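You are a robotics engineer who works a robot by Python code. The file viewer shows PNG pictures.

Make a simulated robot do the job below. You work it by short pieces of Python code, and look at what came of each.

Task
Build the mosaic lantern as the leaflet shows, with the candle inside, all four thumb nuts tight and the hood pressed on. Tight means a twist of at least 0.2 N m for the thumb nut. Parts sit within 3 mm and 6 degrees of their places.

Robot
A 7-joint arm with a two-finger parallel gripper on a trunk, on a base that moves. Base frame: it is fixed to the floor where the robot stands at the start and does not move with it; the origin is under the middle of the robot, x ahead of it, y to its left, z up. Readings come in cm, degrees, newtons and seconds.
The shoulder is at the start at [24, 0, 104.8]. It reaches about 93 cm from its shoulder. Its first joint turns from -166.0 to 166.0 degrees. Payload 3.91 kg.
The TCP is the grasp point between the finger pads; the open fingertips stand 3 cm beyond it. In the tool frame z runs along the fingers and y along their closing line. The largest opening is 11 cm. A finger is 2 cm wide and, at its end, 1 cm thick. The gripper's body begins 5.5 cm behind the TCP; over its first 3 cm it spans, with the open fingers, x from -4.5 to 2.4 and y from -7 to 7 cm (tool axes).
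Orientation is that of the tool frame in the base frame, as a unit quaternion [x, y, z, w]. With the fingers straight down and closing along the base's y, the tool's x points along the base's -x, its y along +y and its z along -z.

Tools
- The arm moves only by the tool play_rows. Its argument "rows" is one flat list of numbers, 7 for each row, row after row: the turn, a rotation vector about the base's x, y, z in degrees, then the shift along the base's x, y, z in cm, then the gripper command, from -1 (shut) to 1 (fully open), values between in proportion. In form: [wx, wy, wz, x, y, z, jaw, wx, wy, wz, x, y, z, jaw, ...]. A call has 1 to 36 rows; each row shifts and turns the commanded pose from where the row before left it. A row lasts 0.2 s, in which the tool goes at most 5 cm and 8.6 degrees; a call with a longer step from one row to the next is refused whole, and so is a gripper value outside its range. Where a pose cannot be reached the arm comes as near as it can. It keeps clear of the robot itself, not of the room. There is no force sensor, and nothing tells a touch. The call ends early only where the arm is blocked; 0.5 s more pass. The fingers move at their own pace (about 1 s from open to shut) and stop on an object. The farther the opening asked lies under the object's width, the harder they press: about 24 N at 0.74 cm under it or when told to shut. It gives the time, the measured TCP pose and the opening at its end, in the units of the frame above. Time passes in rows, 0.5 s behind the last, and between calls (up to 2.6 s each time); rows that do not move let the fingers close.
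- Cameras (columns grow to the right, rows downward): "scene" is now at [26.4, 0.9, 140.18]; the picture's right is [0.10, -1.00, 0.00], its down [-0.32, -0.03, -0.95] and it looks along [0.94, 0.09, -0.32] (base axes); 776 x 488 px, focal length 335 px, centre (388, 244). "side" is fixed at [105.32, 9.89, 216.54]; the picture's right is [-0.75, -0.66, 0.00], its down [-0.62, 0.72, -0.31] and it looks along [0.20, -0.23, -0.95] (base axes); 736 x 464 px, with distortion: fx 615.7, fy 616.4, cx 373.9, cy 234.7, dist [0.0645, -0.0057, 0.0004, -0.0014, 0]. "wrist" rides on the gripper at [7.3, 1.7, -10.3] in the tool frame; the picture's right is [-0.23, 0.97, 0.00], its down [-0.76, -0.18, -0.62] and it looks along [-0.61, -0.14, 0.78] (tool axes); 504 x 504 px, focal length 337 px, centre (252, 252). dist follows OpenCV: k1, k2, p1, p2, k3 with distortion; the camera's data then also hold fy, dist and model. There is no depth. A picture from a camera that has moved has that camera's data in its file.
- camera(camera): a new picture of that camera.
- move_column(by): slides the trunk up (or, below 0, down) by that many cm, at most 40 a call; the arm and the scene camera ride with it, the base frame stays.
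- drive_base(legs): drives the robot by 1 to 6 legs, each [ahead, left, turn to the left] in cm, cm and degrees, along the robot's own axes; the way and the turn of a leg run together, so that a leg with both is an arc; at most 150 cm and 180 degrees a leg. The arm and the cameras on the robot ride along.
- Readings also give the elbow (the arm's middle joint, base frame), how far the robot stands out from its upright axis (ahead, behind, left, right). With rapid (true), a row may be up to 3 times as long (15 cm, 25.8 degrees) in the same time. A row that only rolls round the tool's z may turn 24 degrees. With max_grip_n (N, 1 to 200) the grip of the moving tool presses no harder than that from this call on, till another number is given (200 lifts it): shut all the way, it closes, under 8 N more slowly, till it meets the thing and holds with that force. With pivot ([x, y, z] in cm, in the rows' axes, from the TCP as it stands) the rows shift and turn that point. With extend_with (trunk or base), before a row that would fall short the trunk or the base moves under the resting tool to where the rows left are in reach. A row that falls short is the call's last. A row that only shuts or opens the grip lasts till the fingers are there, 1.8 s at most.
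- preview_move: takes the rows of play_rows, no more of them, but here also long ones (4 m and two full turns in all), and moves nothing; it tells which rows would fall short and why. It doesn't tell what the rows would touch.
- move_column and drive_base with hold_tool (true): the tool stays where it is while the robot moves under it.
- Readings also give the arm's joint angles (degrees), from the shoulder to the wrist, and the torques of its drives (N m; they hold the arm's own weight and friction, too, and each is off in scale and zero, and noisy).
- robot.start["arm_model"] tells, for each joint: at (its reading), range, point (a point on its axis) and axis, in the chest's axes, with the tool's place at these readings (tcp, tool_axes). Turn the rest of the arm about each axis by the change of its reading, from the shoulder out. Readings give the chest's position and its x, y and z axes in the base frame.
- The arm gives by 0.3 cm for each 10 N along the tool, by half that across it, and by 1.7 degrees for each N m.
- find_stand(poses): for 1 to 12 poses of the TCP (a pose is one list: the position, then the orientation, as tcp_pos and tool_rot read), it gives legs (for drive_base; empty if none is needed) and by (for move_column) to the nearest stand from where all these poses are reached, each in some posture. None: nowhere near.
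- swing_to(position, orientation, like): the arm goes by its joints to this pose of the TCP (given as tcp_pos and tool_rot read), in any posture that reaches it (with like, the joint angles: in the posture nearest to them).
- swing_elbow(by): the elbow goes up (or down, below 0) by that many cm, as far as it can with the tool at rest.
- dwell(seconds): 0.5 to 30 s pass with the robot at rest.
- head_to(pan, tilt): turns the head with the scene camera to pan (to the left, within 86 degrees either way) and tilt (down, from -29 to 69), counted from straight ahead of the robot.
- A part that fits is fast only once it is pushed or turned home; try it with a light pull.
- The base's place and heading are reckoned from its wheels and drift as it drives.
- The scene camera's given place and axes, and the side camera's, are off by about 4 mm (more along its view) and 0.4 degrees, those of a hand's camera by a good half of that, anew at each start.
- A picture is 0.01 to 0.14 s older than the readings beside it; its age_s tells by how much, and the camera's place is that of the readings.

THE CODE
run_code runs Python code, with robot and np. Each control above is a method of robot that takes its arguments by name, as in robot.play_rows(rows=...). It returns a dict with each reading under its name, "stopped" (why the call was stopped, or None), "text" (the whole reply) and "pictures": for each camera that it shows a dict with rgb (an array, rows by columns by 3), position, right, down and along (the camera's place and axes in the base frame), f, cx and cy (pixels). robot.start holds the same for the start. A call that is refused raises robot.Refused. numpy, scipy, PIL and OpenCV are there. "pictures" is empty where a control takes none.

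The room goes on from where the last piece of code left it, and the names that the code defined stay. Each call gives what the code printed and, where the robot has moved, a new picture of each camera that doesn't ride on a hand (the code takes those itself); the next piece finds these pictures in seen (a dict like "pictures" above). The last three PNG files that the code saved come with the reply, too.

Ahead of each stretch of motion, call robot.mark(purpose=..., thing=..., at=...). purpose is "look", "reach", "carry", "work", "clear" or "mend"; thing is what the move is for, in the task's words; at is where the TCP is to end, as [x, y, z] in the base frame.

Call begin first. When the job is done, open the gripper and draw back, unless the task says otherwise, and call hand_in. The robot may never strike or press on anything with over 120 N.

Request:
begin()

```text
The code runs in /workdir/runs/start0.
clock: 0.0
tcp_pos: [45.87, 21.41, 100.11]
tool_rot: [0.0, 1.0, 0.001, 0.0]
grip_width: 10.99
joint angles: [-111.3, 95.0, 62.2, 134.3, 66.3, 105.7, 152.4]
joint torques: [-0.56, 11.62, -7.1, -2.1, -0.11, 0.07, -0.16]
elbow: [13.9, 34.48, 109.56]
trunk travel left (down, up): [-56.3, 12.0]
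robot x, y, heading: [-0.12, -0.08, -0.0]
stands out: [50.7, 34.0, 41.6, 34.0]
chest position: [13.96, 0.13, 104.84]
chest axes: [[1.0, 0.0, 0.0], [0.0, 1.0, 0.0], [0.0, 0.0, 1.0]]
head pan, tilt: [5.5, 18.9]
at 0 s; pictures: scene, side
```

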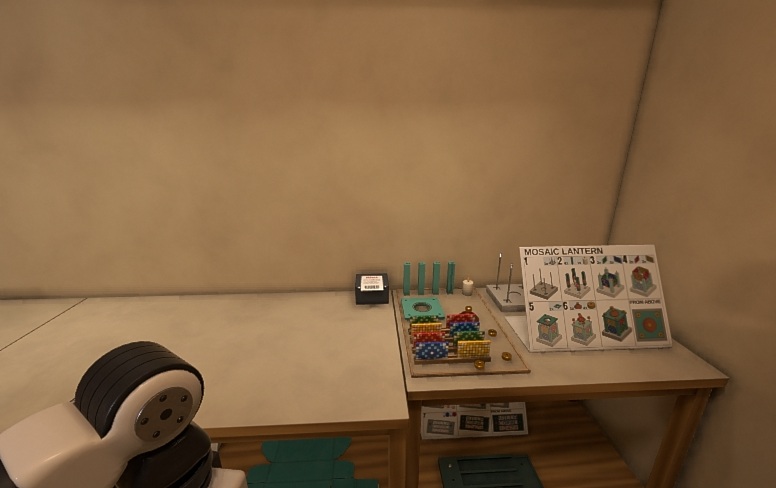

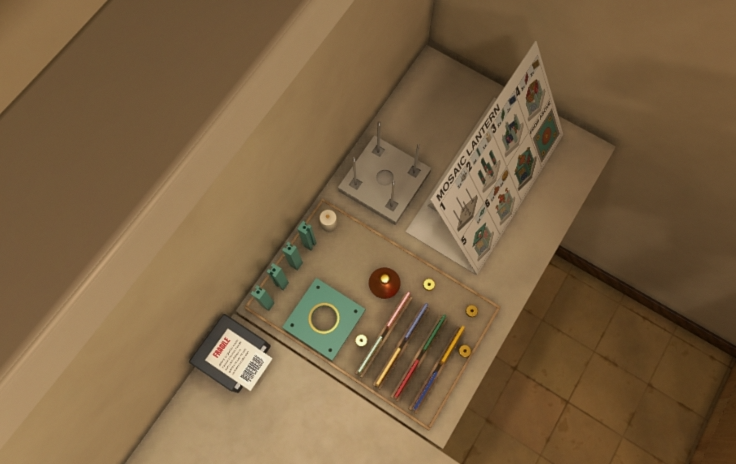

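```python
import pickle, cv2, os
from PIL import Image
print(os.getcwd())
S=robot.start
for k,v in S.items():
    if k!='pictures': print(k,':',v)
for n,p in S['pictures'].items():
    print(n,{k:(v if k!='rgb' else v.shape) for k,v in p.items()})
def crop(p,x0,y0,x1,y1,s,name):
    im=Image.fromarray(p['rgb'] if isinstance(p,dict) else p).crop((x0,y0,x1,y1)).resize((int((x1-x0)*s),int((y1-y0)*s)),Image.BICUBIC); im.save(name)
crop(S['pictures']['scene'],500,235,690,365,6,'a.png')
crop(S['pictures']['scene'],380,240,550,390,6,'b.png')
crop(S['pictures']['side'],220,100,520,440,3.5,'c.png')
```

```text
/workdir/runs/start0
stopped : None
text : clock: 0.0
tcp_pos: [45.87, 21.41, 100.11]
tool_rot: [0.0, 1.0, 0.001, 0.0]
grip_width: 10.99
joint angles: [-111.3, 95.0, 62.2, 134.3, 66.3, 105.7, 152.4]
joint torques: [-0.56, 11.62, -7.1, -2.1, -0.11, 0.07, -0.16]
elbow: [13.9, 34.48, 109.56]
trunk travel left (down, up): [-56.3, 12.0]
robot x, y, heading: [-0.12, -0.08, -0.0]
stands out: [50.7, 34.0, 41.6, 34.0]
chest position: [13.96, 0.13, 104.84]
chest axes: [[1.0, 0.0, 0.0], [0.0, 1.0, 0.0], [0.0, 0.0, 1.0]]
head pan, tilt: [5.5, 18.9]
clock : 0.0
tcp_pos : [45.87, 21.41, 100.11]
tool_rot : [0.0, 1.0, 0.001, 0.0]
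grip_width : 10.99
joint angles : [-111.3, 95.0, 62.2, 134.3, 66.3, 105.7, 152.4]
joint torques : [-0.56, 11.62, -7.1, -2.1, -0.11, 0.07, -0.16]
elbow : [13.9, 34.48, 109.56]
trunk travel left (down, up) : [-56.3, 12.0]
robot x, y, heading : [-0.12, -0.08, -0.0]
stands out : [50.7, 34.0, 41.6, 34.0]
chest position : [13.96, 0.13, 104.84]
chest axes : [[1.0, 0.0, 0.0], [0.0, 1.0, 0.0], [0.0, 0.0, 1.0]]
head pan, tilt : [5.5, 18.9]
arm_model : {'at': [-111.34, 95.0, 62.22, 134.32, 66.3, 105.74, 152.44], 'range': [[-164.0, 164.0], [-66.0, 124.0], [-147.0, 147.0], [2.0, 147.0], [-164.0, 164.0], [-115.0, 115.0], [-172.0, 172.0]], 'point': [[10.0, 0.0, 10.0], [10.0, 0.0, 0.0], [6.09, 10.02, 0.94], [-0.09, 34.41, 4.78], [10.89, 32.32, 9.27], [31.79, 21.43, 15.91], [31.79, 21.43, 8.91]], 'axis': [[0.0, 0.0, -1.0], [0.9315, 0.3638, 0.0], [-0.3625, 0.9279, 0.0871], [0.4061, 0.2414, -0.8814], [0.8534, -0.445, 0.2714], [0.4624, 0.8867, -0.0001], [0.0, -0.0002, -1.0]], 'slides': [False, False, False, False, False, False, False], 'tcp': [31.79, 21.43, -4.59], 'tool_axes': [[-1.0, -0.0003, 0.0], [-0.0003, 1.0, -0.0002], [0.0, -0.0002, -1.0]]}
scene {'position': array([ 26.4 ,   0.9 , 140.18]), 'right': array([ 0.0961, -0.9954,  0.    ]), 'down': array([-0.322 , -0.0311, -0.9462]), 'along': array([ 0.9419,  0.0909, -0.3234]), 'f': 334.6, 'cx': 388.0, 'cy': 244.0, 'age_s': 0.024, 'rgb': (488, 776, 3)}
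wrist {'position': array([ 38.36,  23.07, 110.54]), 'right': array([ 2.270e-01,  9.739e-01, -1.000e-04]), 'down': array([ 0.7618, -0.1776,  0.623 ]), 'along': array([ 0.6067, -0.1416, -0.7822]), 'f': 337.3, 'cx': 252.0, 'cy': 252.0, 'age_s': 0.018, 'rgb': (504, 504, 3)}
side {'position': array([105.32,   9.89, 216.54]), 'right': array([-0.7544, -0.6564,  0.    ]), 'down': array([-0.6243,  0.7176, -0.3086]), 'along': array([ 0.2025, -0.2328, -0.9512]), 'f': 615.7, 'cx': 373.9, 'cy': 234.7, 'fy': 616.4, 'dist': array([ 0.0645, -0.0057,  0.0004, -0.0014,  0.    ]), 'model': 'radial', 'age_s': 0.037, 'rgb': (464, 736, 3)}
at 0 s; pictures: a.png, b.png, c.png
```

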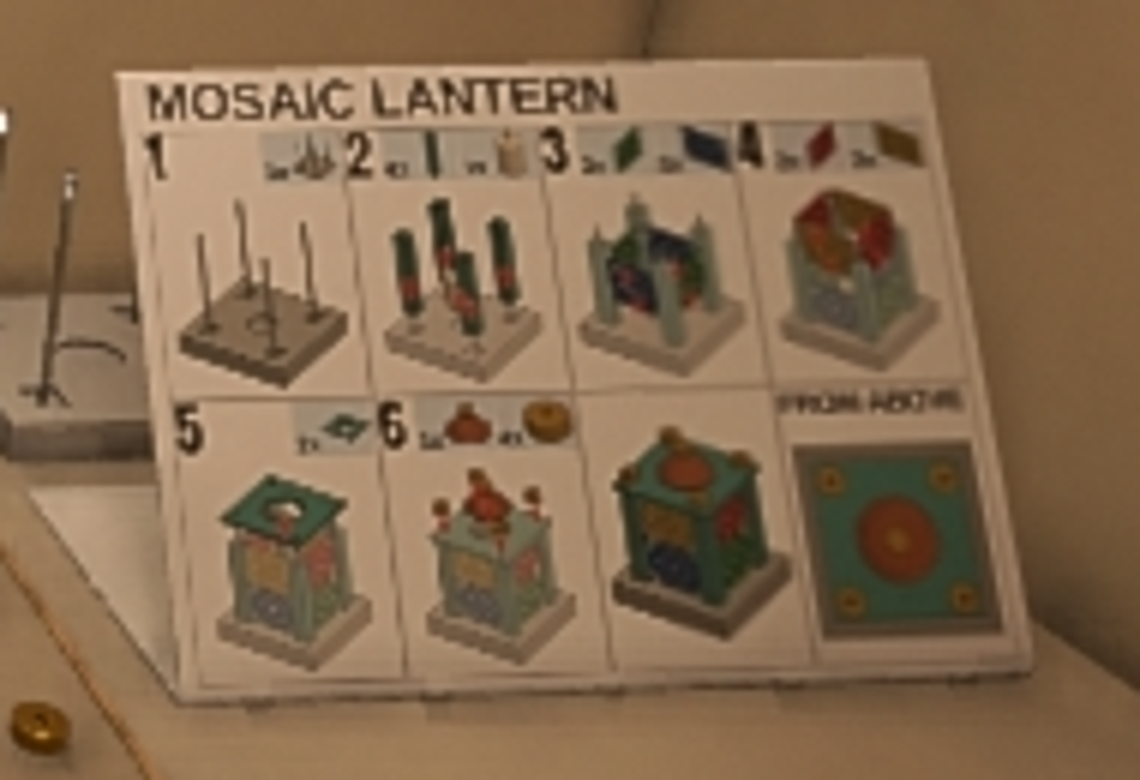

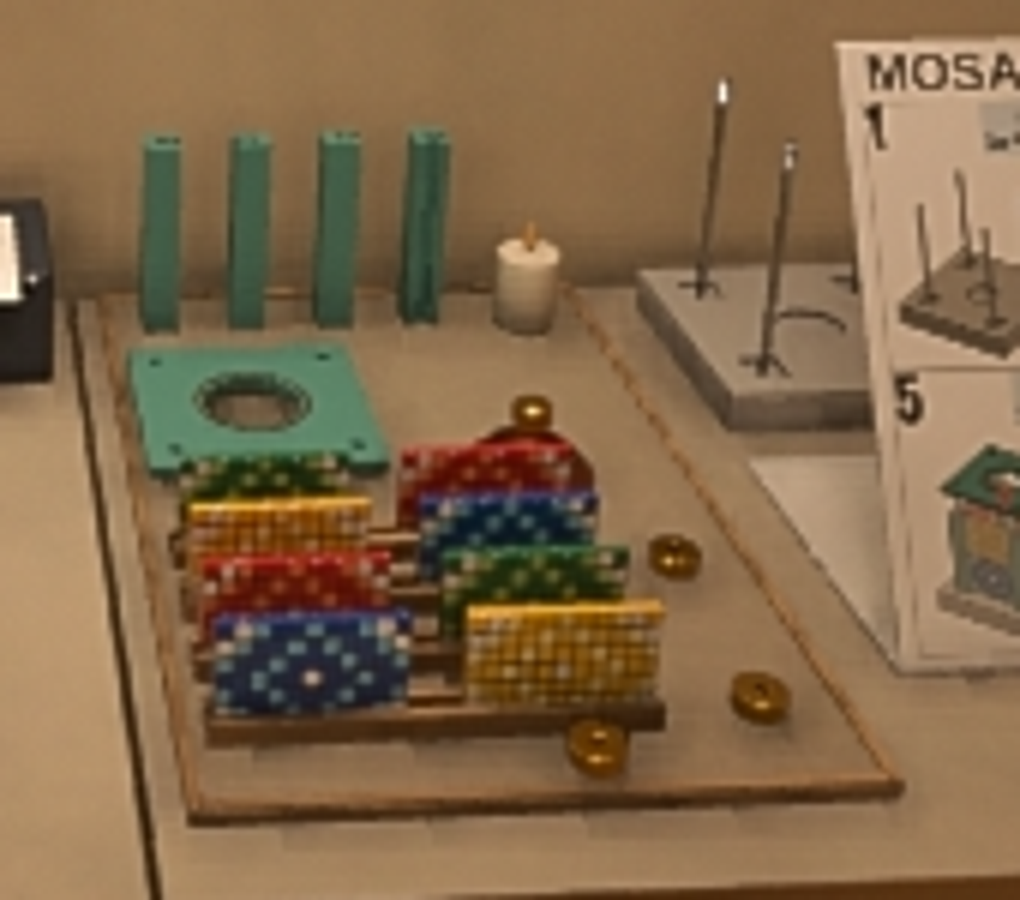

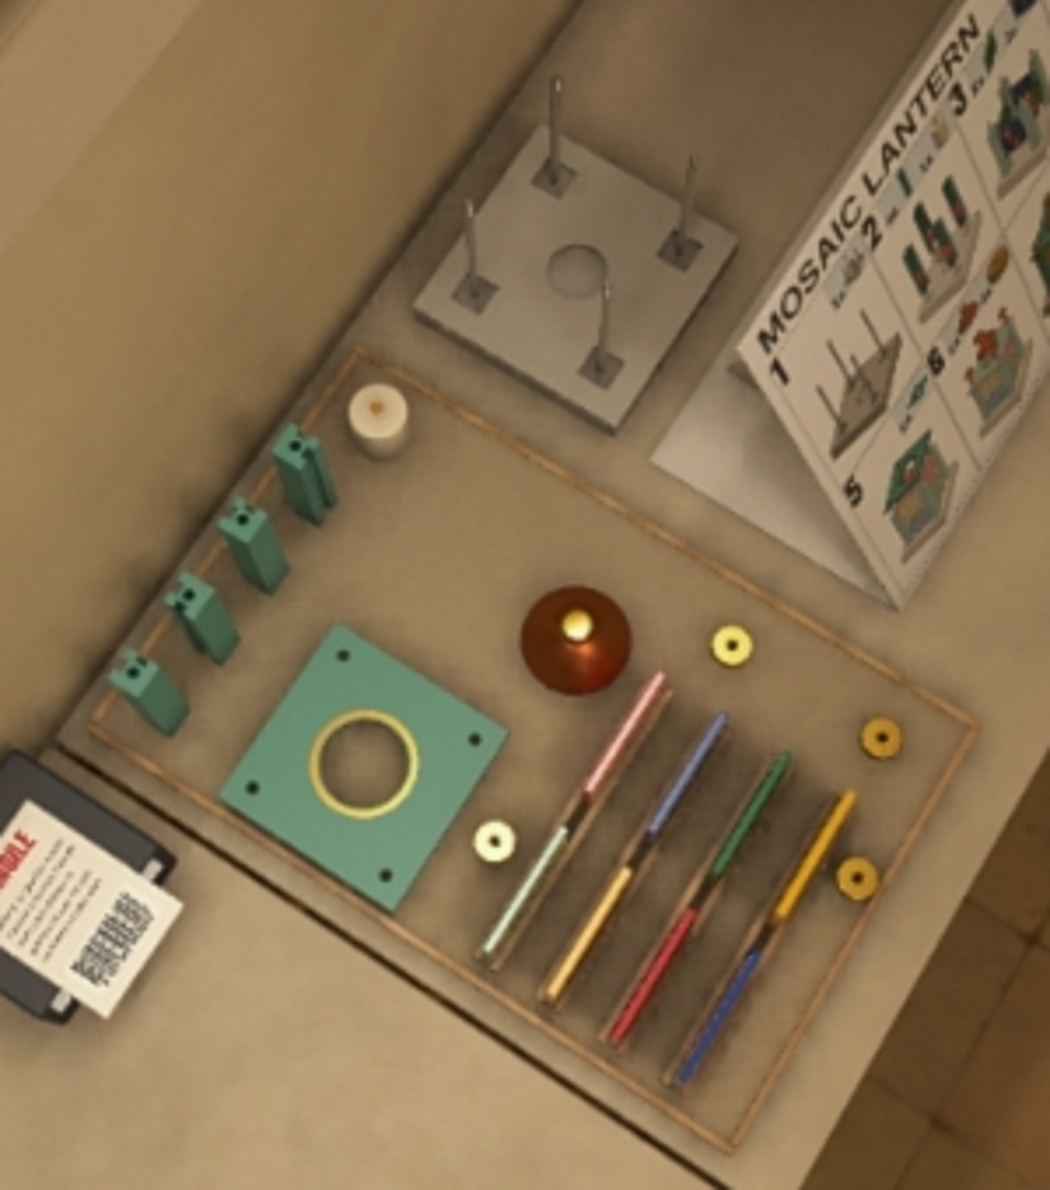

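```python
from scipy.spatial.transform import Rotation as Rot
np.set_printoptions(precision=3,suppress=True,linewidth=150)
def camR(p): return np.array([p['right'],p['down'],p['along']],float)
def ray(p,u,v):
    if 'dist' in p:
        K=np.array([[p['f'],0,p['cx']],[0,p['fy'],p['cy']],[0,0,1]])
        x,y=cv2.undistortPoints(np.array([[[u,v]]],float),K,np.array(p['dist']))[0,0]
    else:
        x,y=(u-p['cx'])/p['f'],(v-p['cy'])/p['f']
    d=camR(p).T@np.array([x,y,1.]); return np.array(p['position'],float),d/np.linalg.norm(d)
def proj(p,X):
    X=np.atleast_2d(np.array(X,float)); c=(X-np.array(p['position']))@camR(p).T
    x,y=c[:,0]/c[:,2],c[:,1]/c[:,2]
    if 'dist' in p:
        k1,k2,p1,p2,k3=p['dist']; r2=x*x+y*y; k=1+k1*r2+k2*r2**2+k3*r2**3
        x,y=x*k+2*p1*x*y+p2*(r2+2*x*x), y*k+p1*(r2+2*y*y)+2*p2*x*y
        return np.c_[p['f']*x+p['cx'],p['fy']*y+p['cy']]
    return np.c_[p['f']*x+p['cx'],p['f']*y+p['cy']]
def onz(p,u,v,z):
    o,d=ray(p,u,v); return o+d*(z-o[2])/d[2]
def tri(*obs):
    A=np.zeros((3,3));b=np.zeros(3);R=[]
    for p,u,v in obs:
        o,d=ray(p,u,v);M=np.eye(3)-np.outer(d,d);A+=M;b+=M@o;R.append((o,d))
    X=np.linalg.solve(A,b)
    return X,[round(float(np.linalg.norm(np.cross(X-o,d))),2) for o,d in R]
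sc0=S['pictures']['scene'];sd0=S['pictures']['side'];w0=S['pictures']['wrist']
B=lambda u,v:(sc0,380+u/6,240+v/6)
C=lambda u,v:(sd0,220+u/3.5,100+v/3.5)
for n,b,c in [('tray near right',(903,783),(976,727)),('tray near left',(190,812),(733,1150)),('tray far r',(568,287),(359,350)),('tray far l',(98,297),(90,724)),
 ('wick',(530,228),(377,405)),('post1',(163,140),(133,672)),('post2',(251,138),(188,595)),('post3',(340,136),(242,519)),('post4',(430,134),(296,446)),
 ('rod farL',(724,82),(470,202)),('rod nearL',(791,145),(607,286)),('hoodknob',(532,408),(577,624)),('nutA',(674,550),(732,645)),('nutB',(760,692),(881,738)),('nutC',(598,742),(857,878)),
 ('base nearL top',(732,395),(616,425)),('base farL top',(638,272),(414,304)),('roof h1',(155,361),(252,788)),('roof h2',(323,357),(343,655)),('roof h3',(175,447),(385,875)),
 ('leaf TL',(835,43),(738,347)),('leaf BL',(900,668),(900,608)),('yellow TR',(664,604),(851,793)),('blue TL',(215,615),(682,1081))]:
    print(n,*tri(B(*b),C(*c)))
print(tri((sc0,729,378),(sd0,615,146)),tri((sc0,671,347),(sd0,565,133)),tri((sc0,654,245),(sd0,535,41)))
Image.fromarray(w0['rgb']).save('a.png')
```

```text
tray near right [101.98  -29.106  80.359] [0.25, 0.25]
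tray near left [97.467  1.357 80.163] [0.26, 0.26]
tray far r [148.965 -21.808  80.886] [0.04, 0.04]
tray far l [144.585   8.551  80.889] [0.47, 0.47]
wick [143.446 -18.188  87.521] [0.1, 0.1]
post1 [141.255   4.663  93.445] [0.2, 0.2]
post2 [142.055  -0.735  93.47 ] [0.21, 0.21]
post3 [142.875  -6.202  93.488] [0.2, 0.2]
post4 [143.568 -11.698  93.554] [0.14, 0.14]
rod farL [145.183 -29.427  97.037] [0.15, 0.15]
rod nearL [135.363 -30.885  96.915] [0.01, 0.01]
hoodknob [124.887 -16.128  85.217] [0.13, 0.13]
nutA [117.006 -22.368  81.859] [0.03, 0.03]
nutB [106.122 -24.049  81.61 ] [0.05, 0.05]
nutC [101.862 -16.154  81.636] [0.01, 0.01]
base nearL top [132.099 -28.536  82.649] [0.1, 0.1]
base farL top [147.821 -26.084  82.749] [0.17, 0.17]
roof h1 [133.776   4.605  82.214] [0.22, 0.22]
roof h2 [135.254  -5.378  82.209] [0.17, 0.17]
roof h3 [123.896   3.096  82.288] [0.17, 0.17]
leaf TL [125.209 -29.488 106.569] [0.07, 0.07]
leaf BL [110.486 -31.809  80.244] [0.05, 0.05]
yellow TR [105.382 -19.071  86.501] [0.13, 0.13]
blue TL [102.445   0.677  86.662] [0.13, 0.13]
(array([105.012, -79.529,  79.511]), [0.3, 0.3]) (array([116.304, -73.382,  80.437]), [0.26, 0.26]) (array([131.144, -70.986, 106.51 ]), [0.23, 0.23])
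at 0 s; pictures: a.png
```

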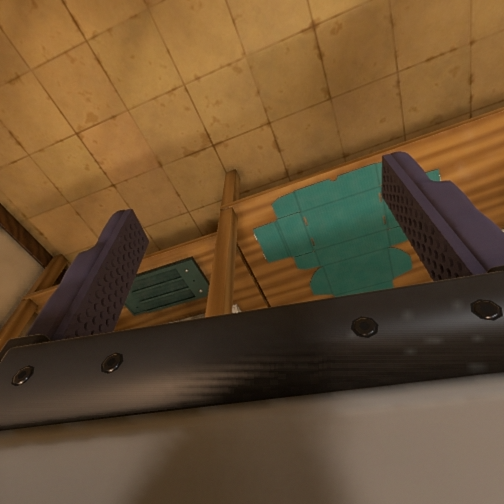

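```python
th=np.radians(8.5);E=np.array([[np.cos(th),np.sin(th),0],[-np.sin(th),np.cos(th),0],[0,0,1]])
T=lambda X:E@np.array(X,float)
Ti=lambda X:E.T@np.array(X,float)
for n,(u,v) in dict(backcorner=(431,45),back2=(237,313),back3=(330,183),back4=(122,462),frontR=(615,146),front2=(444,447),front3=(462,463)).items():
    print(n,T(onz(sd0,u,v,80)))
for n,(u,v) in dict(b1=(100,297),b2=(340,293),b3=(20,299),f1=(408,419),f2=(220,429),f3=(729,378),f4=(409,391)).items():
    print('scene',n,T(onz(sc0,u,v,80)))
crop(sd0,0,0,736,464,2,'a.png')
crop(sc0,300,0,776,488,2.5,'b.png')
```

```text
backcorner [144.586 -94.263  80.   ]
back2 [145.299 -11.286  80.   ]
back3 [145.283 -48.443  80.   ]
back4 [146.602  25.725  80.   ]
frontR [ 92.317 -93.561  80.   ]
front2 [ 92.164 -11.867  80.   ]
front3 [ 87.494 -11.22   80.   ]
scene b1 [145.598 100.357  80.   ]
scene b2 [144.157   9.547  80.   ]
scene b3 [145.511 129.152  80.   ]
scene f1 [ 83.087 -10.382  80.   ]
scene f2 [82.582 29.789 80.   ]
scene f3 [ 91.581 -93.869  80.   ]
scene f4 [ 91.365 -11.529  80.   ]
at 0 s; pictures: a.png, b.png
```

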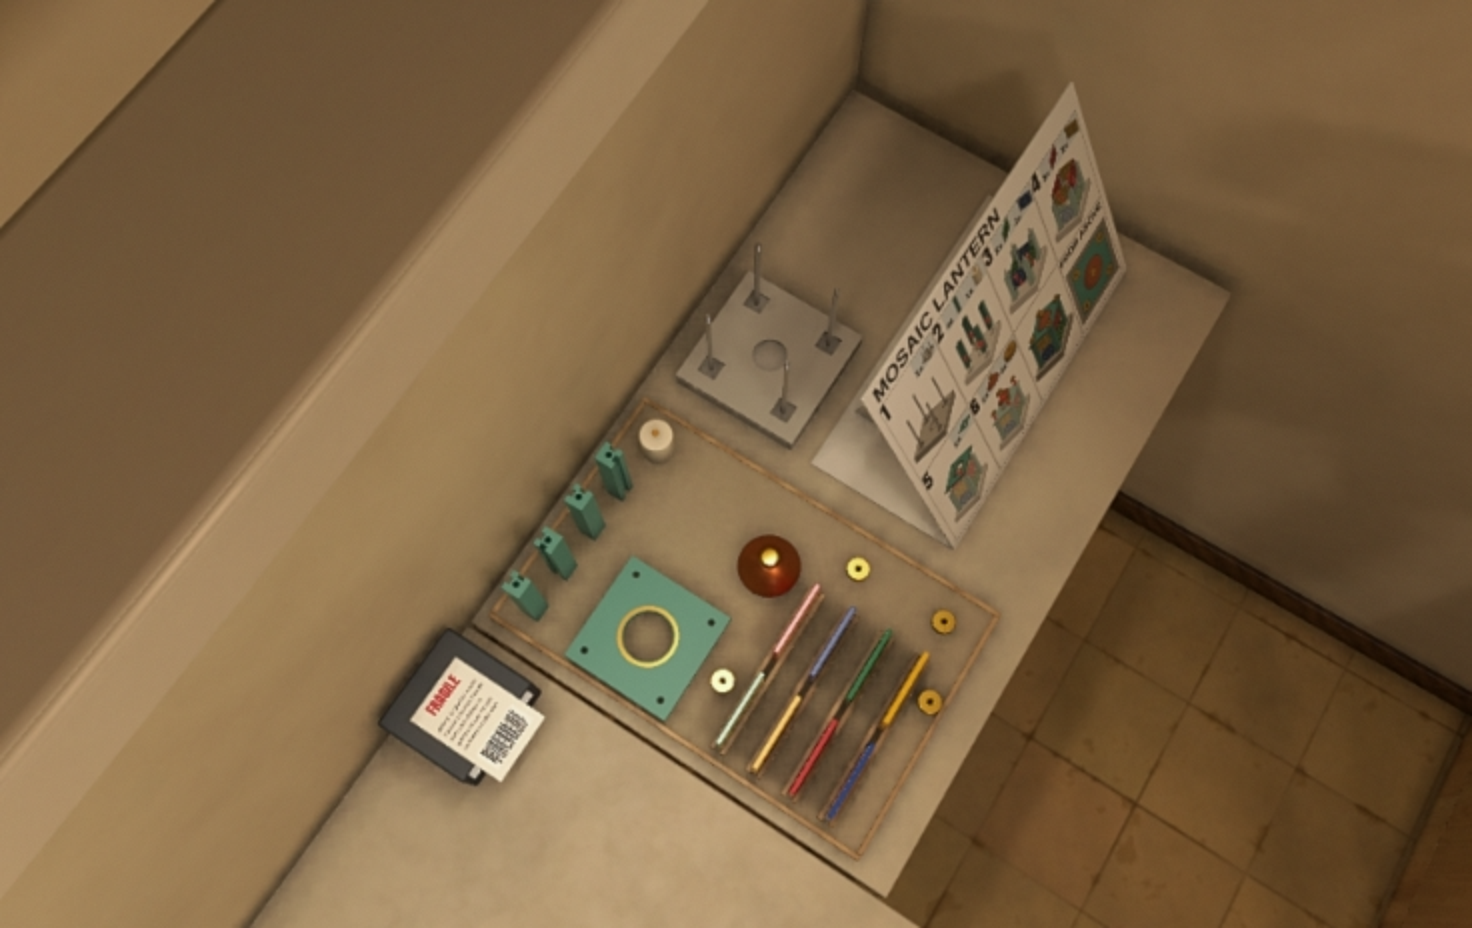

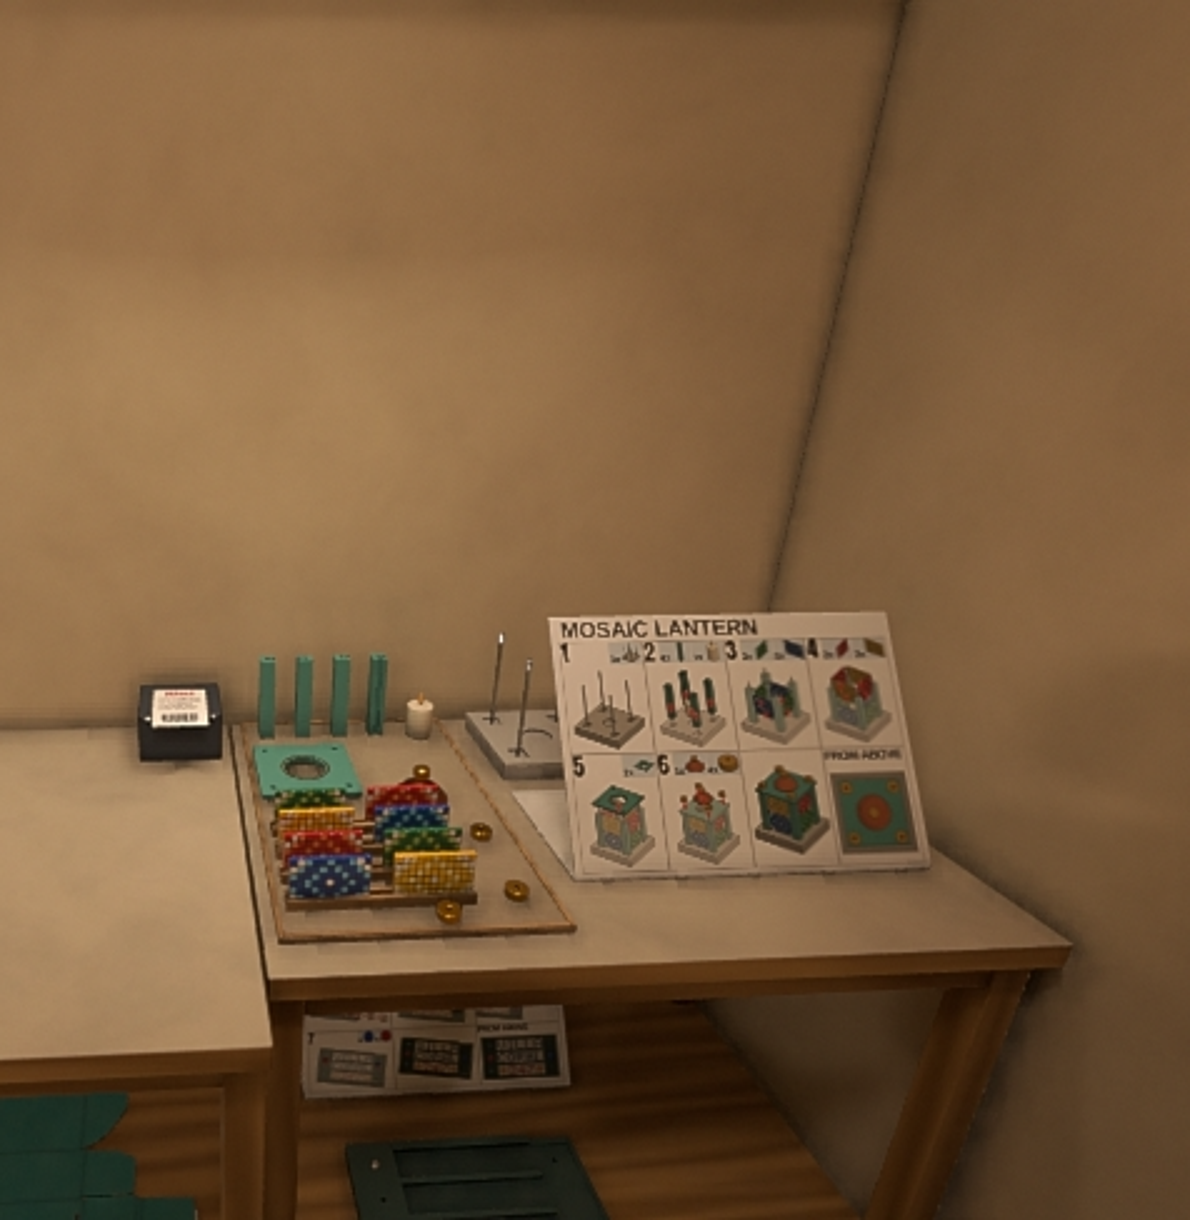

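```python
def darkline(p,rows,c0f,w=6):
    g=p['rgb'].astype(float).mean(2);out=[]
    for v in rows:
        c=int(round(c0f(v)));seg=g[v,c-w:c+w+1];seg=seg-np.linspace(seg[0],seg[-1],len(seg));i=np.argmin(seg)
        if 0<i<len(seg)-1:
            a,b,cc=seg[i-1:i+2];out.append((c-w+i+0.5*(a-cc)/(a-2*b+cc+1e-9)+0.5,v+0.5))
    return np.array(out)
l1=darkline(sc0,range(10,240,10),lambda v:662-53*v/245)
l2=darkline(sd0,range(2,40,3),lambda v:434-4*v/43)
def az(p,l):
    d=np.array([ray(p,u,v)[1] for u,v in l]);a=np.degrees(np.arctan2(d[:,1],d[:,0]));return a
a1=az(sc0,l1);a2=az(sd0,l2);print(a1,a2)
def isect(o1,a1,o2,a2):
    d1=np.array([np.cos(a1),np.sin(a1)]);d2=np.array([np.cos(a2),np.sin(a2)])
    t=np.linalg.solve(np.c_[d1,-d2],o2[:2]-o1[:2]);return o1[:2]+t[0]*d1
X=isect(sc0['position'],np.radians(np.median(a1)),sd0['position'],np.radians(np.median(a2)));print(T([*X,0]))
X=tri((sc0,729,378),(sd0,615,146))[0];print(T(X))
for u,v in [(150,215),(320,0),(0,385),(350,0),(0,450),(110,0),(0,115)]:
    o,d=ray(sd0,u,v);o=T(o);d=T(d);print((u,v),o+d*(146-o[0])/d[0])
crop(sd0,380,0,480,100,9,'a.png')
crop(sd0,180,200,340,400,5,'b.png')
crop(sc0,340,250,530,330,6,'c.png')
```

```text
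[-29.193 -29.221 -29.231 -29.252 -29.215 -29.266 -29.242 -29.25  -29.235 -29.297 -29.233 -29.262 -29.28  -29.311 -29.226 -29.259 -29.176 -29.211
 -29.22  -29.261 -29.181 -29.192 -29.218] [-57.276 -57.352 -57.315 -57.346 -57.327 -57.346 -57.32  -57.358 -57.304 -57.358 -57.382 -57.426 -57.368]
[145.904 -95.605   0.   ]
[ 92.103 -94.178  79.511]
(150, 215) [146.    -13.432 138.284]
(320, 0) [146.    -54.062 138.47 ]
(0, 385) [146.     12.648 140.314]
(350, 0) [146.    -61.763 130.377]
(0, 450) [146.     21.302 129.366]
(110, 0) [146.    -24.762 169.025]
(0, 115) [146.    -10.772 169.213]
at 0 s; pictures: a.png, b.png, c.png
```

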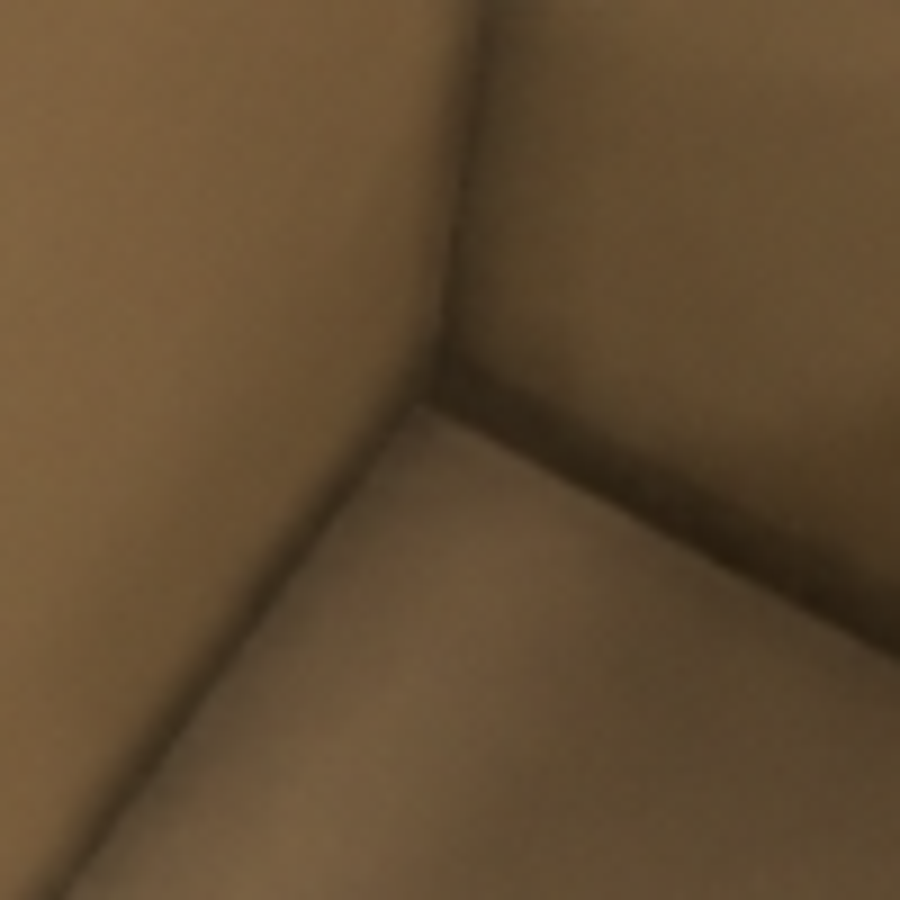

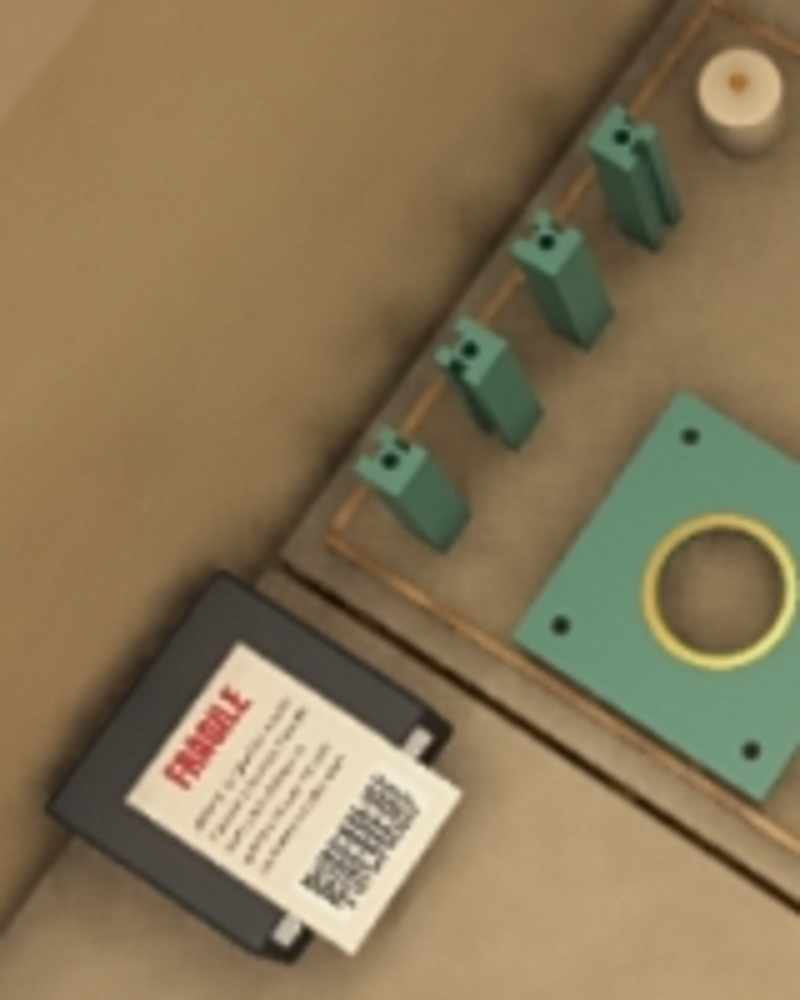

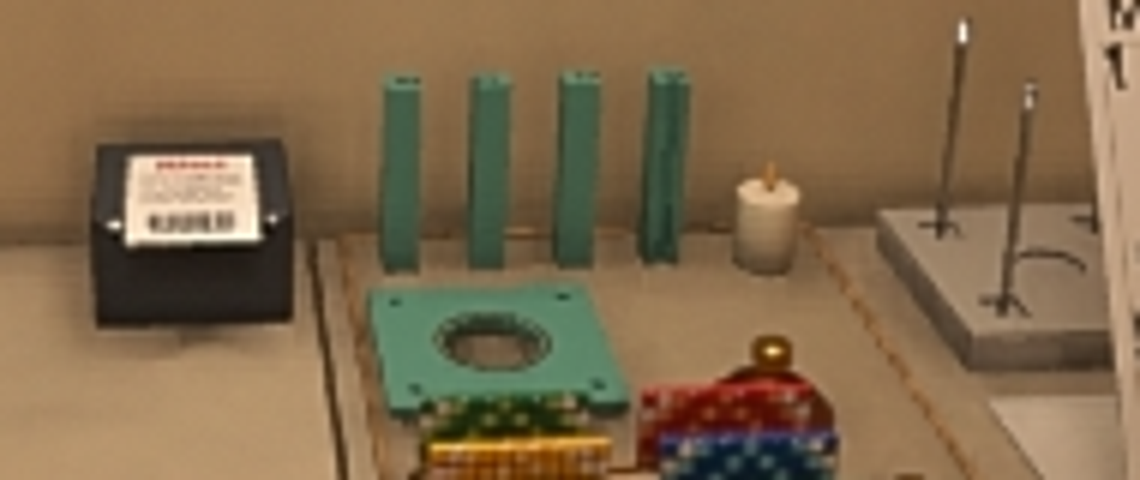

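```python
AM=S['arm_model'];q0=np.array(AM['at']);AX=np.array(AM['axis']);AX/=np.linalg.norm(AX,axis=1)[:,None];PT=np.array(AM['point']);RG=np.array(AM['range'])
def fk(q,full=False):
    R=np.eye(3);t=np.zeros(3);pts=[];axs=[]
    for i in range(7):
        pts.append(R@PT[i]+t);axs.append(R@AX[i])
        Ri=Rot.from_rotvec(AX[i]*np.radians(q[i]-q0[i])).as_matrix()
        t=t+R@(PT[i]-Ri@PT[i]);R=R@Ri
    p=R@np.array(AM['tcp'])+t;Rt=R@np.array(AM['tool_axes']).T
    return (p,Rt,np.array(pts),np.array(axs)) if full else (p,Rt)
def ik(p,R,q,n=100):
    q=np.array(q,float)
    for it in range(n):
        pp,RR,pts,axs=fk(q,True)
        e=np.r_[p-pp,20*Rot.from_matrix(R@RR.T).as_rotvec()]
        if np.linalg.norm(e)<0.02:break
        J=np.r_[np.cross(axs,pp-pts).T,20*axs.T]
        e=e*min(1,4/np.linalg.norm(e))
        q=np.clip(q+np.degrees(J.T@np.linalg.solve(J@J.T+1.0*np.eye(6),e)),RG[:,0],RG[:,1])
    return q,np.linalg.norm(e)
R0=np.array([[-1,0,0],[0,1,0],[0,0,-1.]])
def Rz(a): return Rot.from_euler('z',a,degrees=True).as_matrix()
tg={'post1':(140.4,-16.3,94,0),'post1up':(140.4,-16.3,110,0),'FRup':(139.3,-60.5,112,0),'FRup90':(139.3,-60.5,112,90),'FRup-90':(139.3,-60.5,112,-90),'back90':(139.3,-55.5,90,90),'back-90':(139.3,-55.5,90,-90),'panL90':(101.5,-19,88,90),'panL-90':(101.5,-19,88,-90),'panR90':(101.5,-30,88,90),'panR-90':(101.5,-30,88,-90),'nutC':(98.3,-31,84,0),'nutB':(101.4,-39.5,84,0),'roof':(128,-20,85,0)}
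for (bx,by,hd) in [(54,-46,0),(55,-45,12)]:
    print(bx,by,hd)
    ch=np.array([bx,by,116.8])+Rz(hd)@np.array([14.08,0.2,0])
    for n,(x,y,z,ps) in tg.items():
        p=Rz(-hd)@(np.array([x,y,z])-ch);q=q0.copy();p0,_=fk(q0)
        for s in np.linspace(0,1,15):
            q,e=ik(p0+(p-p0)*s,Rz((ps-hd)*s)@R0,q,30)
        print('  ',n,q.round(0),round(e,2),'elbow',(Rz(hd)@fk(q,True)[2][3]+ch).round(0))
def pose(x,y,z,ps): return list(Ti([x,y,z]))+list(Rot.from_matrix(Rz(ps+8.5)@R0).as_quat())
print(robot.find_stand(poses=[pose(*v) for v in list(tg.values())[:12]])['text'])
```

```text
54 -46 0
   post1 [-49.  88.  91.  46.  91.  88. 172.] 3.53 elbow [105. -21. 116.]
   post1up [-45.  99.  82.  39.  90. 102. 172.] 4.0 elbow [106. -23. 123.]
   FRup [-19. 107.  91.  64.  74.  97. 135.] 0.0 elbow [112. -38. 127.]
   FRup90 [-19. 114. 103.  64.  63.  90.  48.] 0.01 elbow [111. -39. 131.]
   FRup-90 [-18.  97.  74.  64.  91. 107. 172.] 4.0 elbow [113. -38. 122.]
   back90 [-26.  92. 102.  72.  85.  79.  45.] 0.01 elbow [112. -33. 117.]
   back-90 [-27.  88.  97.  73.  90.  83. 172.] 4.0 elbow [112. -33. 115.]
   panL90 [-115.   83.  101.  131.  103.   87.   73.] 0.0 elbow [ 66. -12. 111.]
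   panL-90 [-107.  108.  115.  131.   91.   59.  172.] 4.0 elbow [ 71. -12. 127.]
   panR90 [-106.   85.  106.  143.  106.   85.   52.] 0.0 elbow [ 71. -10. 113.]
   panR-90 [-84. 124. 128. 143.  93.  40. 172.] 4.0 elbow [ 84. -15. 135.]
   nutC [-113.   77.  114.  146.  117.   88.  144.] 0.0 elbow [ 67. -13. 107.]
   nutB [-93.  78. 115. 147. 118.  88. 122.] 0.15 elbow [ 80. -11. 108.]
   roof [-71.  79.  95.  86. 100.  84. 164.] 0.0 elbow [ 93. -13. 110.]
55 -45 12
   post1 [-38.  88.  91.  59.  91.  88. 171.] 0.01 elbow [104. -14. 116.]
   post1up [-36. 101.  85.  53.  84. 100. 172.] 0.64 elbow [105. -16. 124.]
   FRup [  0. 109.  95.  59.  71.  95. 132.] 0.0 elbow [113. -36. 128.]
   FRup90 [  2. 116. 108.  59.  59.  89.  45.] 0.0 elbow [112. -37. 131.]
   FRup-90 [  1.  98.  76.  59.  91. 106. 172.] 4.0 elbow [114. -37. 122.]
   back90 [ -7.  93. 105.  70.  81.  77.  41.] 0.0 elbow [114. -31. 118.]
   back-90 [ -8.  88.  97.  70.  90.  83. 172.] 4.0 elbow [113. -31. 115.]
   panL90 [-100.   85.  104.  139.  104.   85.   62.] 0.0 elbow [ 68.  -5. 113.]
   panL-90 [-86. 119. 122. 139.  92.  48. 172.] 4.0 elbow [ 77.  -7. 133.]
   panR90 [-85.  87. 108. 147. 107.  83.  37.] 1.19 elbow [ 77.  -4. 114.]
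   panR-90 [-57. 124. 133. 147.  96.  35. 172.] 4.0 elbow [ 92. -12. 135.]
   nutC [-93.  77. 118. 147. 120.  89. 130.] 3.09 elbow [ 73.  -5. 107.]
   nutB [-68.  77. 116. 147. 119.  89. 108.] 1.63 elbow [ 88.  -6. 107.]
   roof [-57.  81.  98.  93. 100.  83. 155.] 0.0 elbow [ 94.  -8. 111.]
legs: None
by: None
at 0 s; pictures: scene, side
```

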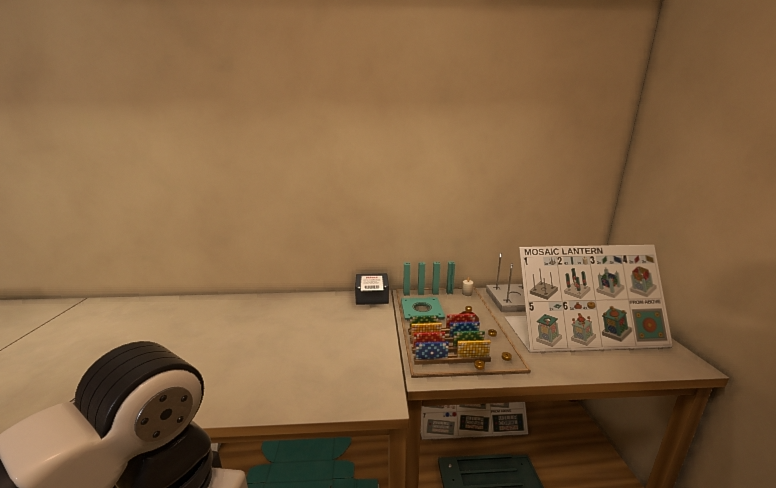

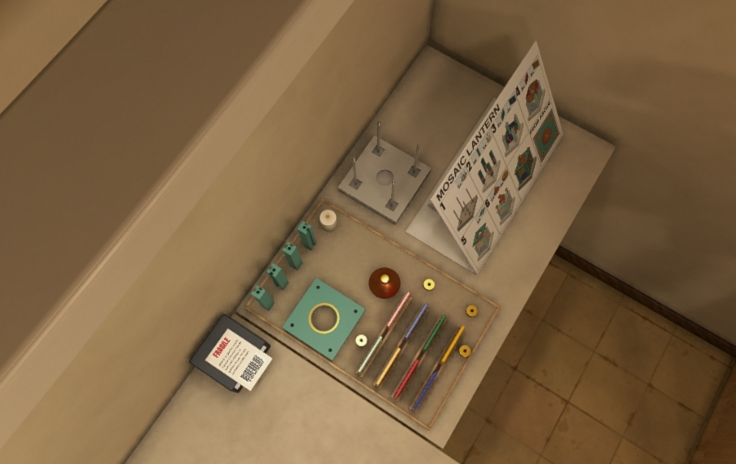

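```python
robot.mark(purpose="look",thing="lantern kit",at=S['tcp_pos'])
r=robot.head_to(pan=0,tilt=56)
print(r['text']);print(r['pictures'].keys())
p=robot.camera(camera='scene');print(p['text'])
sc1=p['pictures']['scene']
g=lambda a:(255*(a/255.)**0.6).astype(np.uint8)
crop(g(sc1['rgb']),0,0,388,488,2.5,'a.png')
```

```text
clock: 1.4
tcp_pos: [45.87, 21.4, 100.11]
tool_rot: [0.0, 1.0, 0.001, 0.0]
grip_width: 10.99
joint angles: [-111.3, 95.0, 62.2, 134.3, 66.3, 105.7, 152.4]
joint torques: [-0.44, 11.62, -6.93, -1.61, -0.16, 0.1, -0.22]
elbow: [13.9, 34.48, 109.56]
trunk travel left (down, up): [-56.3, 12.0]
robot x, y, heading: [-0.12, -0.08, -0.0]
stands out: [50.7, 34.0, 41.6, 34.0]
chest position: [13.96, 0.13, 104.84]
chest axes: [[1.0, 0.0, 0.0], [0.0, 1.0, 0.0], [0.0, 0.0, 1.0]]
head pan, tilt: [0.0, 55.9]
dict_keys([])
taken
at 1 s; pictures: scene, side, a.png
```

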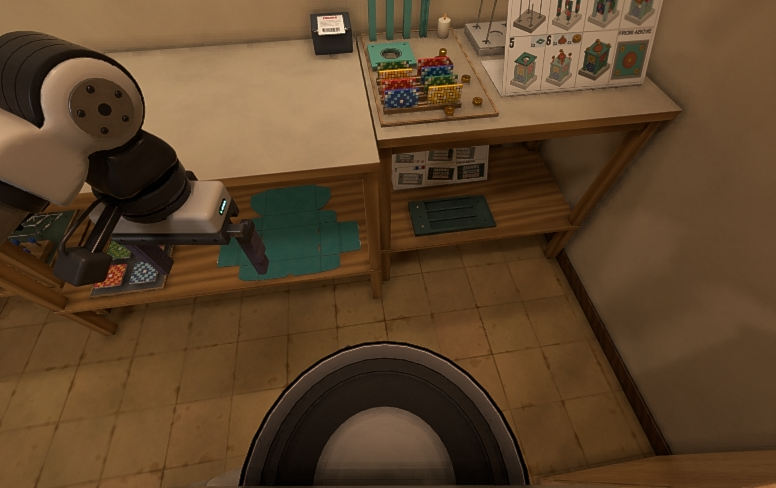

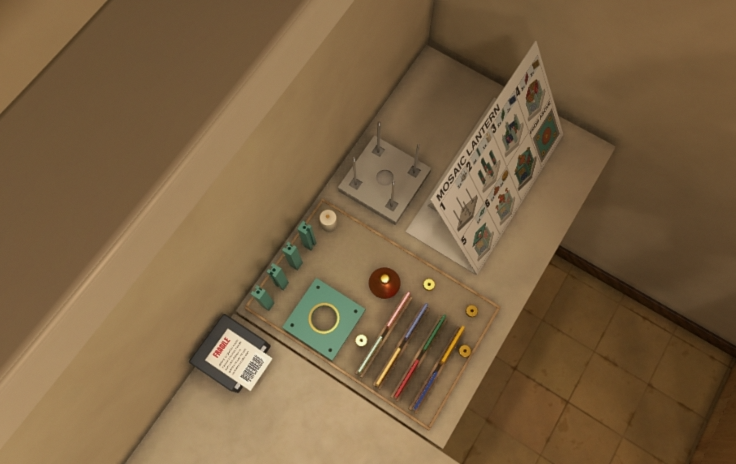

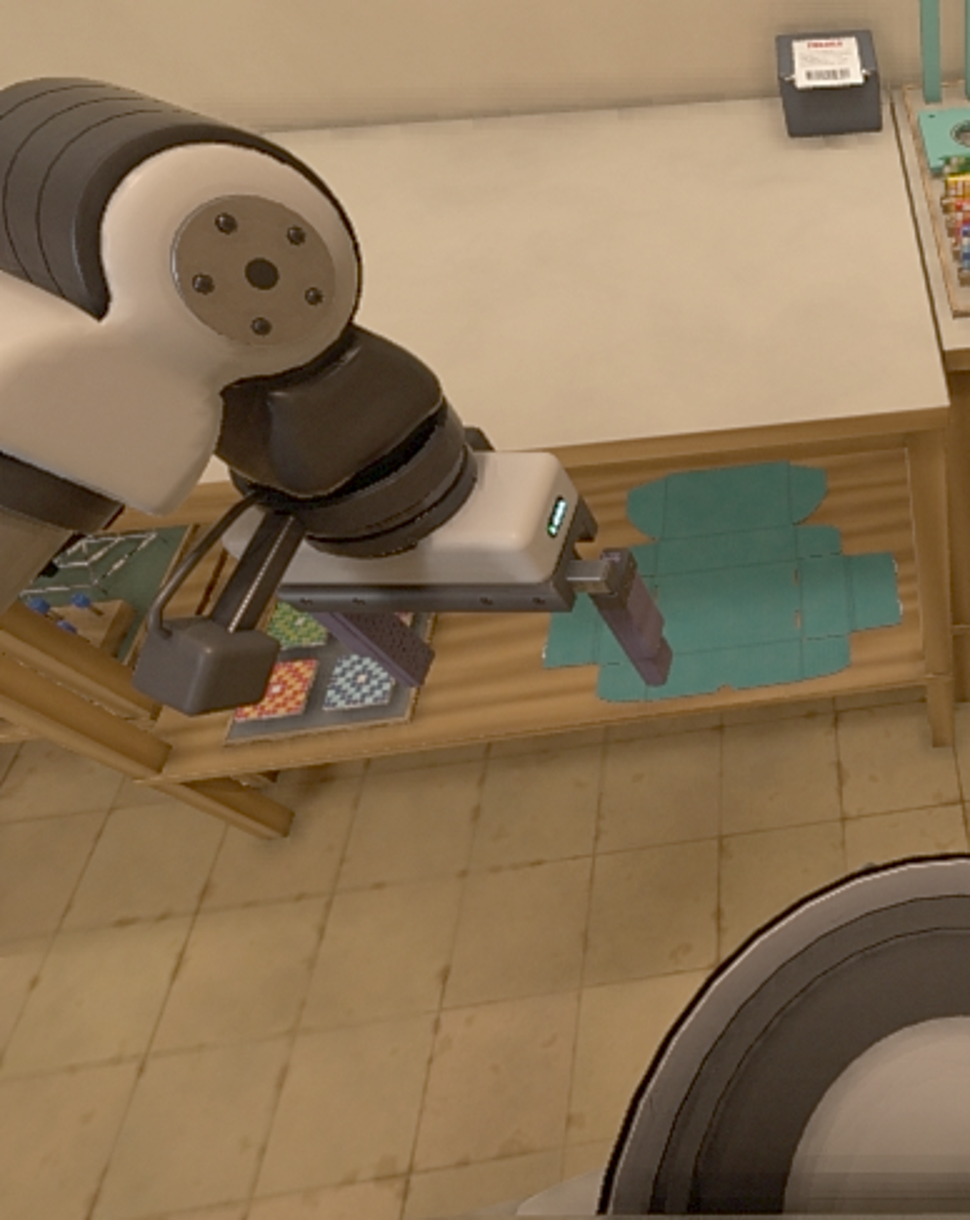

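```python
print({k:v for k,v in sc1.items() if k!='rgb'})
tp=np.array(r['tcp_pos']);Rt=Rot.from_quat(r['tool_rot']).as_matrix()
def totool(X): return Rt.T@(X-tp)
def onplane_tool(p,u,v,ax,val):
    o,d=ray(p,u,v);o=totool(o);d=Rt.T@d;return o+d*(val-o[ax])/d[ax]
A=lambda u,v:(u/2.5,v/2.5)
print('rail near right bottom',onplane_tool(sc1,*A(573,611),2,-5.5))
print('rail near left bottom',onplane_tool(sc1,*A(295,609),2,-5.5))
print('rail far right bottom',onplane_tool(sc1,*A(598,535),2,-5.5))
print('finger tips',onplane_tool(sc1,*A(655,686),2,3),onplane_tool(sc1,*A(415,687),2,3))
print('carriage out',onplane_tool(sc1,*A(630,552),0,-1),onplane_tool(sc1,*A(615,590),0,1))
for uv in [(550,452),(545,582),(228,540),(480,430)]: print('white',onplane_tool(sc1,*A(*uv),2,-10),onplane_tool(sc1,*A(*uv),2,-9))
for uv in [(135,680),(190,715),(262,700),(280,645),(215,622),(155,628)]: print('cam',onplane_tool(sc1,*A(*uv),2,-10.3),onplane_tool(sc1,*A(*uv),2,-12.5))
for uv in [(736,345),(690,464),(710,400)]: print('cabinet floor',T(onz(sd0,*uv,0)))
for uv in [(776,453),(670,455),(540,478)]: print('cabinet',[T(onz(sc1,*uv,z)).round(0) for z in (0,40,80,100)])
for uv in [(377,298),(386,280),(548,257)]: print('legs',T(onz(sc1,*uv,0)))
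im=cv2.resize(g(sc1['rgb'])[100:320,30:290],None,fx=5,fy=5,interpolation=cv2.INTER_CUBIC)
def drawbox(im,p,pts,off,s,col):
    uv=(proj(p,pts)-off)*s
    for i in range(len(uv)): cv2.line(im,tuple(uv[i].astype(int)),tuple(uv[(i+1)%len(uv)].astype(int)),col,1,cv2.LINE_AA)
for z in (-5.5,-8.5):
    drawbox(im,sc1,[tp+Rt@np.array(a) for a in [(2.4,7,z),(2.4,-7,z),(-4.5,-7,z),(-4.5,7,z)]],(30,100),5,(255,0,0))
drawbox(im,sc1,[tp+Rt@np.array(a) for a in [(1,5.5,3),(1,-5.5,3),(-1,-5.5,3),(-1,5.5,3)]],(30,100),5,(0,255,0))
uv=(proj(sc1,tp+Rt@np.array([7.3,1.7,-10.3]))[0]-(30,100))*5;cv2.circle(im,tuple(uv.astype(int)),4,(255,255,0),-1)
Image.fromarray(im).save('a.png')
```

```text
{'position': array([ 24.19,   0.  , 134.62]), 'right': array([ 0.001, -1.   ,  0.   ]), 'down': array([-0.828, -0.001, -0.561]), 'along': array([ 0.561,  0.   , -0.828]), 'f': 334.6, 'cx': 388.0, 'cy': 244.0, 'age_s': 0.018}
rail near right bottom [ 2.06  -4.747 -5.5  ]
rail near left bottom [ 1.983  6.92  -5.5  ]
rail far right bottom [-2.035 -4.769 -5.5  ]
finger tips [ 0.932 -5.309  3.   ] [1.012 6.903 3.   ]
carriage out [-1.    -6.466 -5.598] [ 1.    -6.263 -5.532]
white [ -2.692  -4.303 -10.   ] [-3.685 -3.609 -9.   ]
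white [  3.833  -5.963 -10.   ] [ 3.106 -5.338 -9.   ]
white [  1.912   6.47  -10.   ] [ 1.107  7.602 -9.   ]
white [ -3.947  -1.048 -10.   ] [-4.991 -0.222 -9.   ]
cam [  8.085   6.249 -10.3  ] [  9.319   3.747 -12.5  ]
cam [  9.37    3.759 -10.3  ] [ 10.487   1.483 -12.5  ]
cam [  8.822   1.702 -10.3  ] [  9.989  -0.387 -12.5  ]
cam [  6.717   2.092 -10.3  ] [  8.075  -0.033 -12.5  ]
cam [  5.787   4.77  -10.3  ] [  7.229   2.403 -12.5  ]
cam [  6.038   6.708 -10.3  ] [  7.457   4.164 -12.5  ]
cabinet floor [ 17.379 -98.344   0.   ]
cabinet floor [ 15.278 -54.409   0.   ]
cabinet floor [ 17.595 -76.562   0.   ]
cabinet [array([   9., -135.,    0.]), array([ 14., -96.,  40.]), array([ 18., -57.,  80.]), array([ 20., -37., 100.])]
cabinet [array([ 14., -99.,   0.]), array([ 17., -71.,  40.]), array([ 20., -42.,  80.]), array([ 21., -28., 100.])]
cabinet [array([ 15., -53.,   0.]), array([ 17., -38.,  40.]), array([ 20., -24.,  80.]), array([ 22., -16., 100.])]
legs [86.664 -8.031  0.   ]
legs [ 94.874 -13.21    0.   ]
legs [ 95.725 -90.873   0.   ]
at 1 s; pictures: a.png
```

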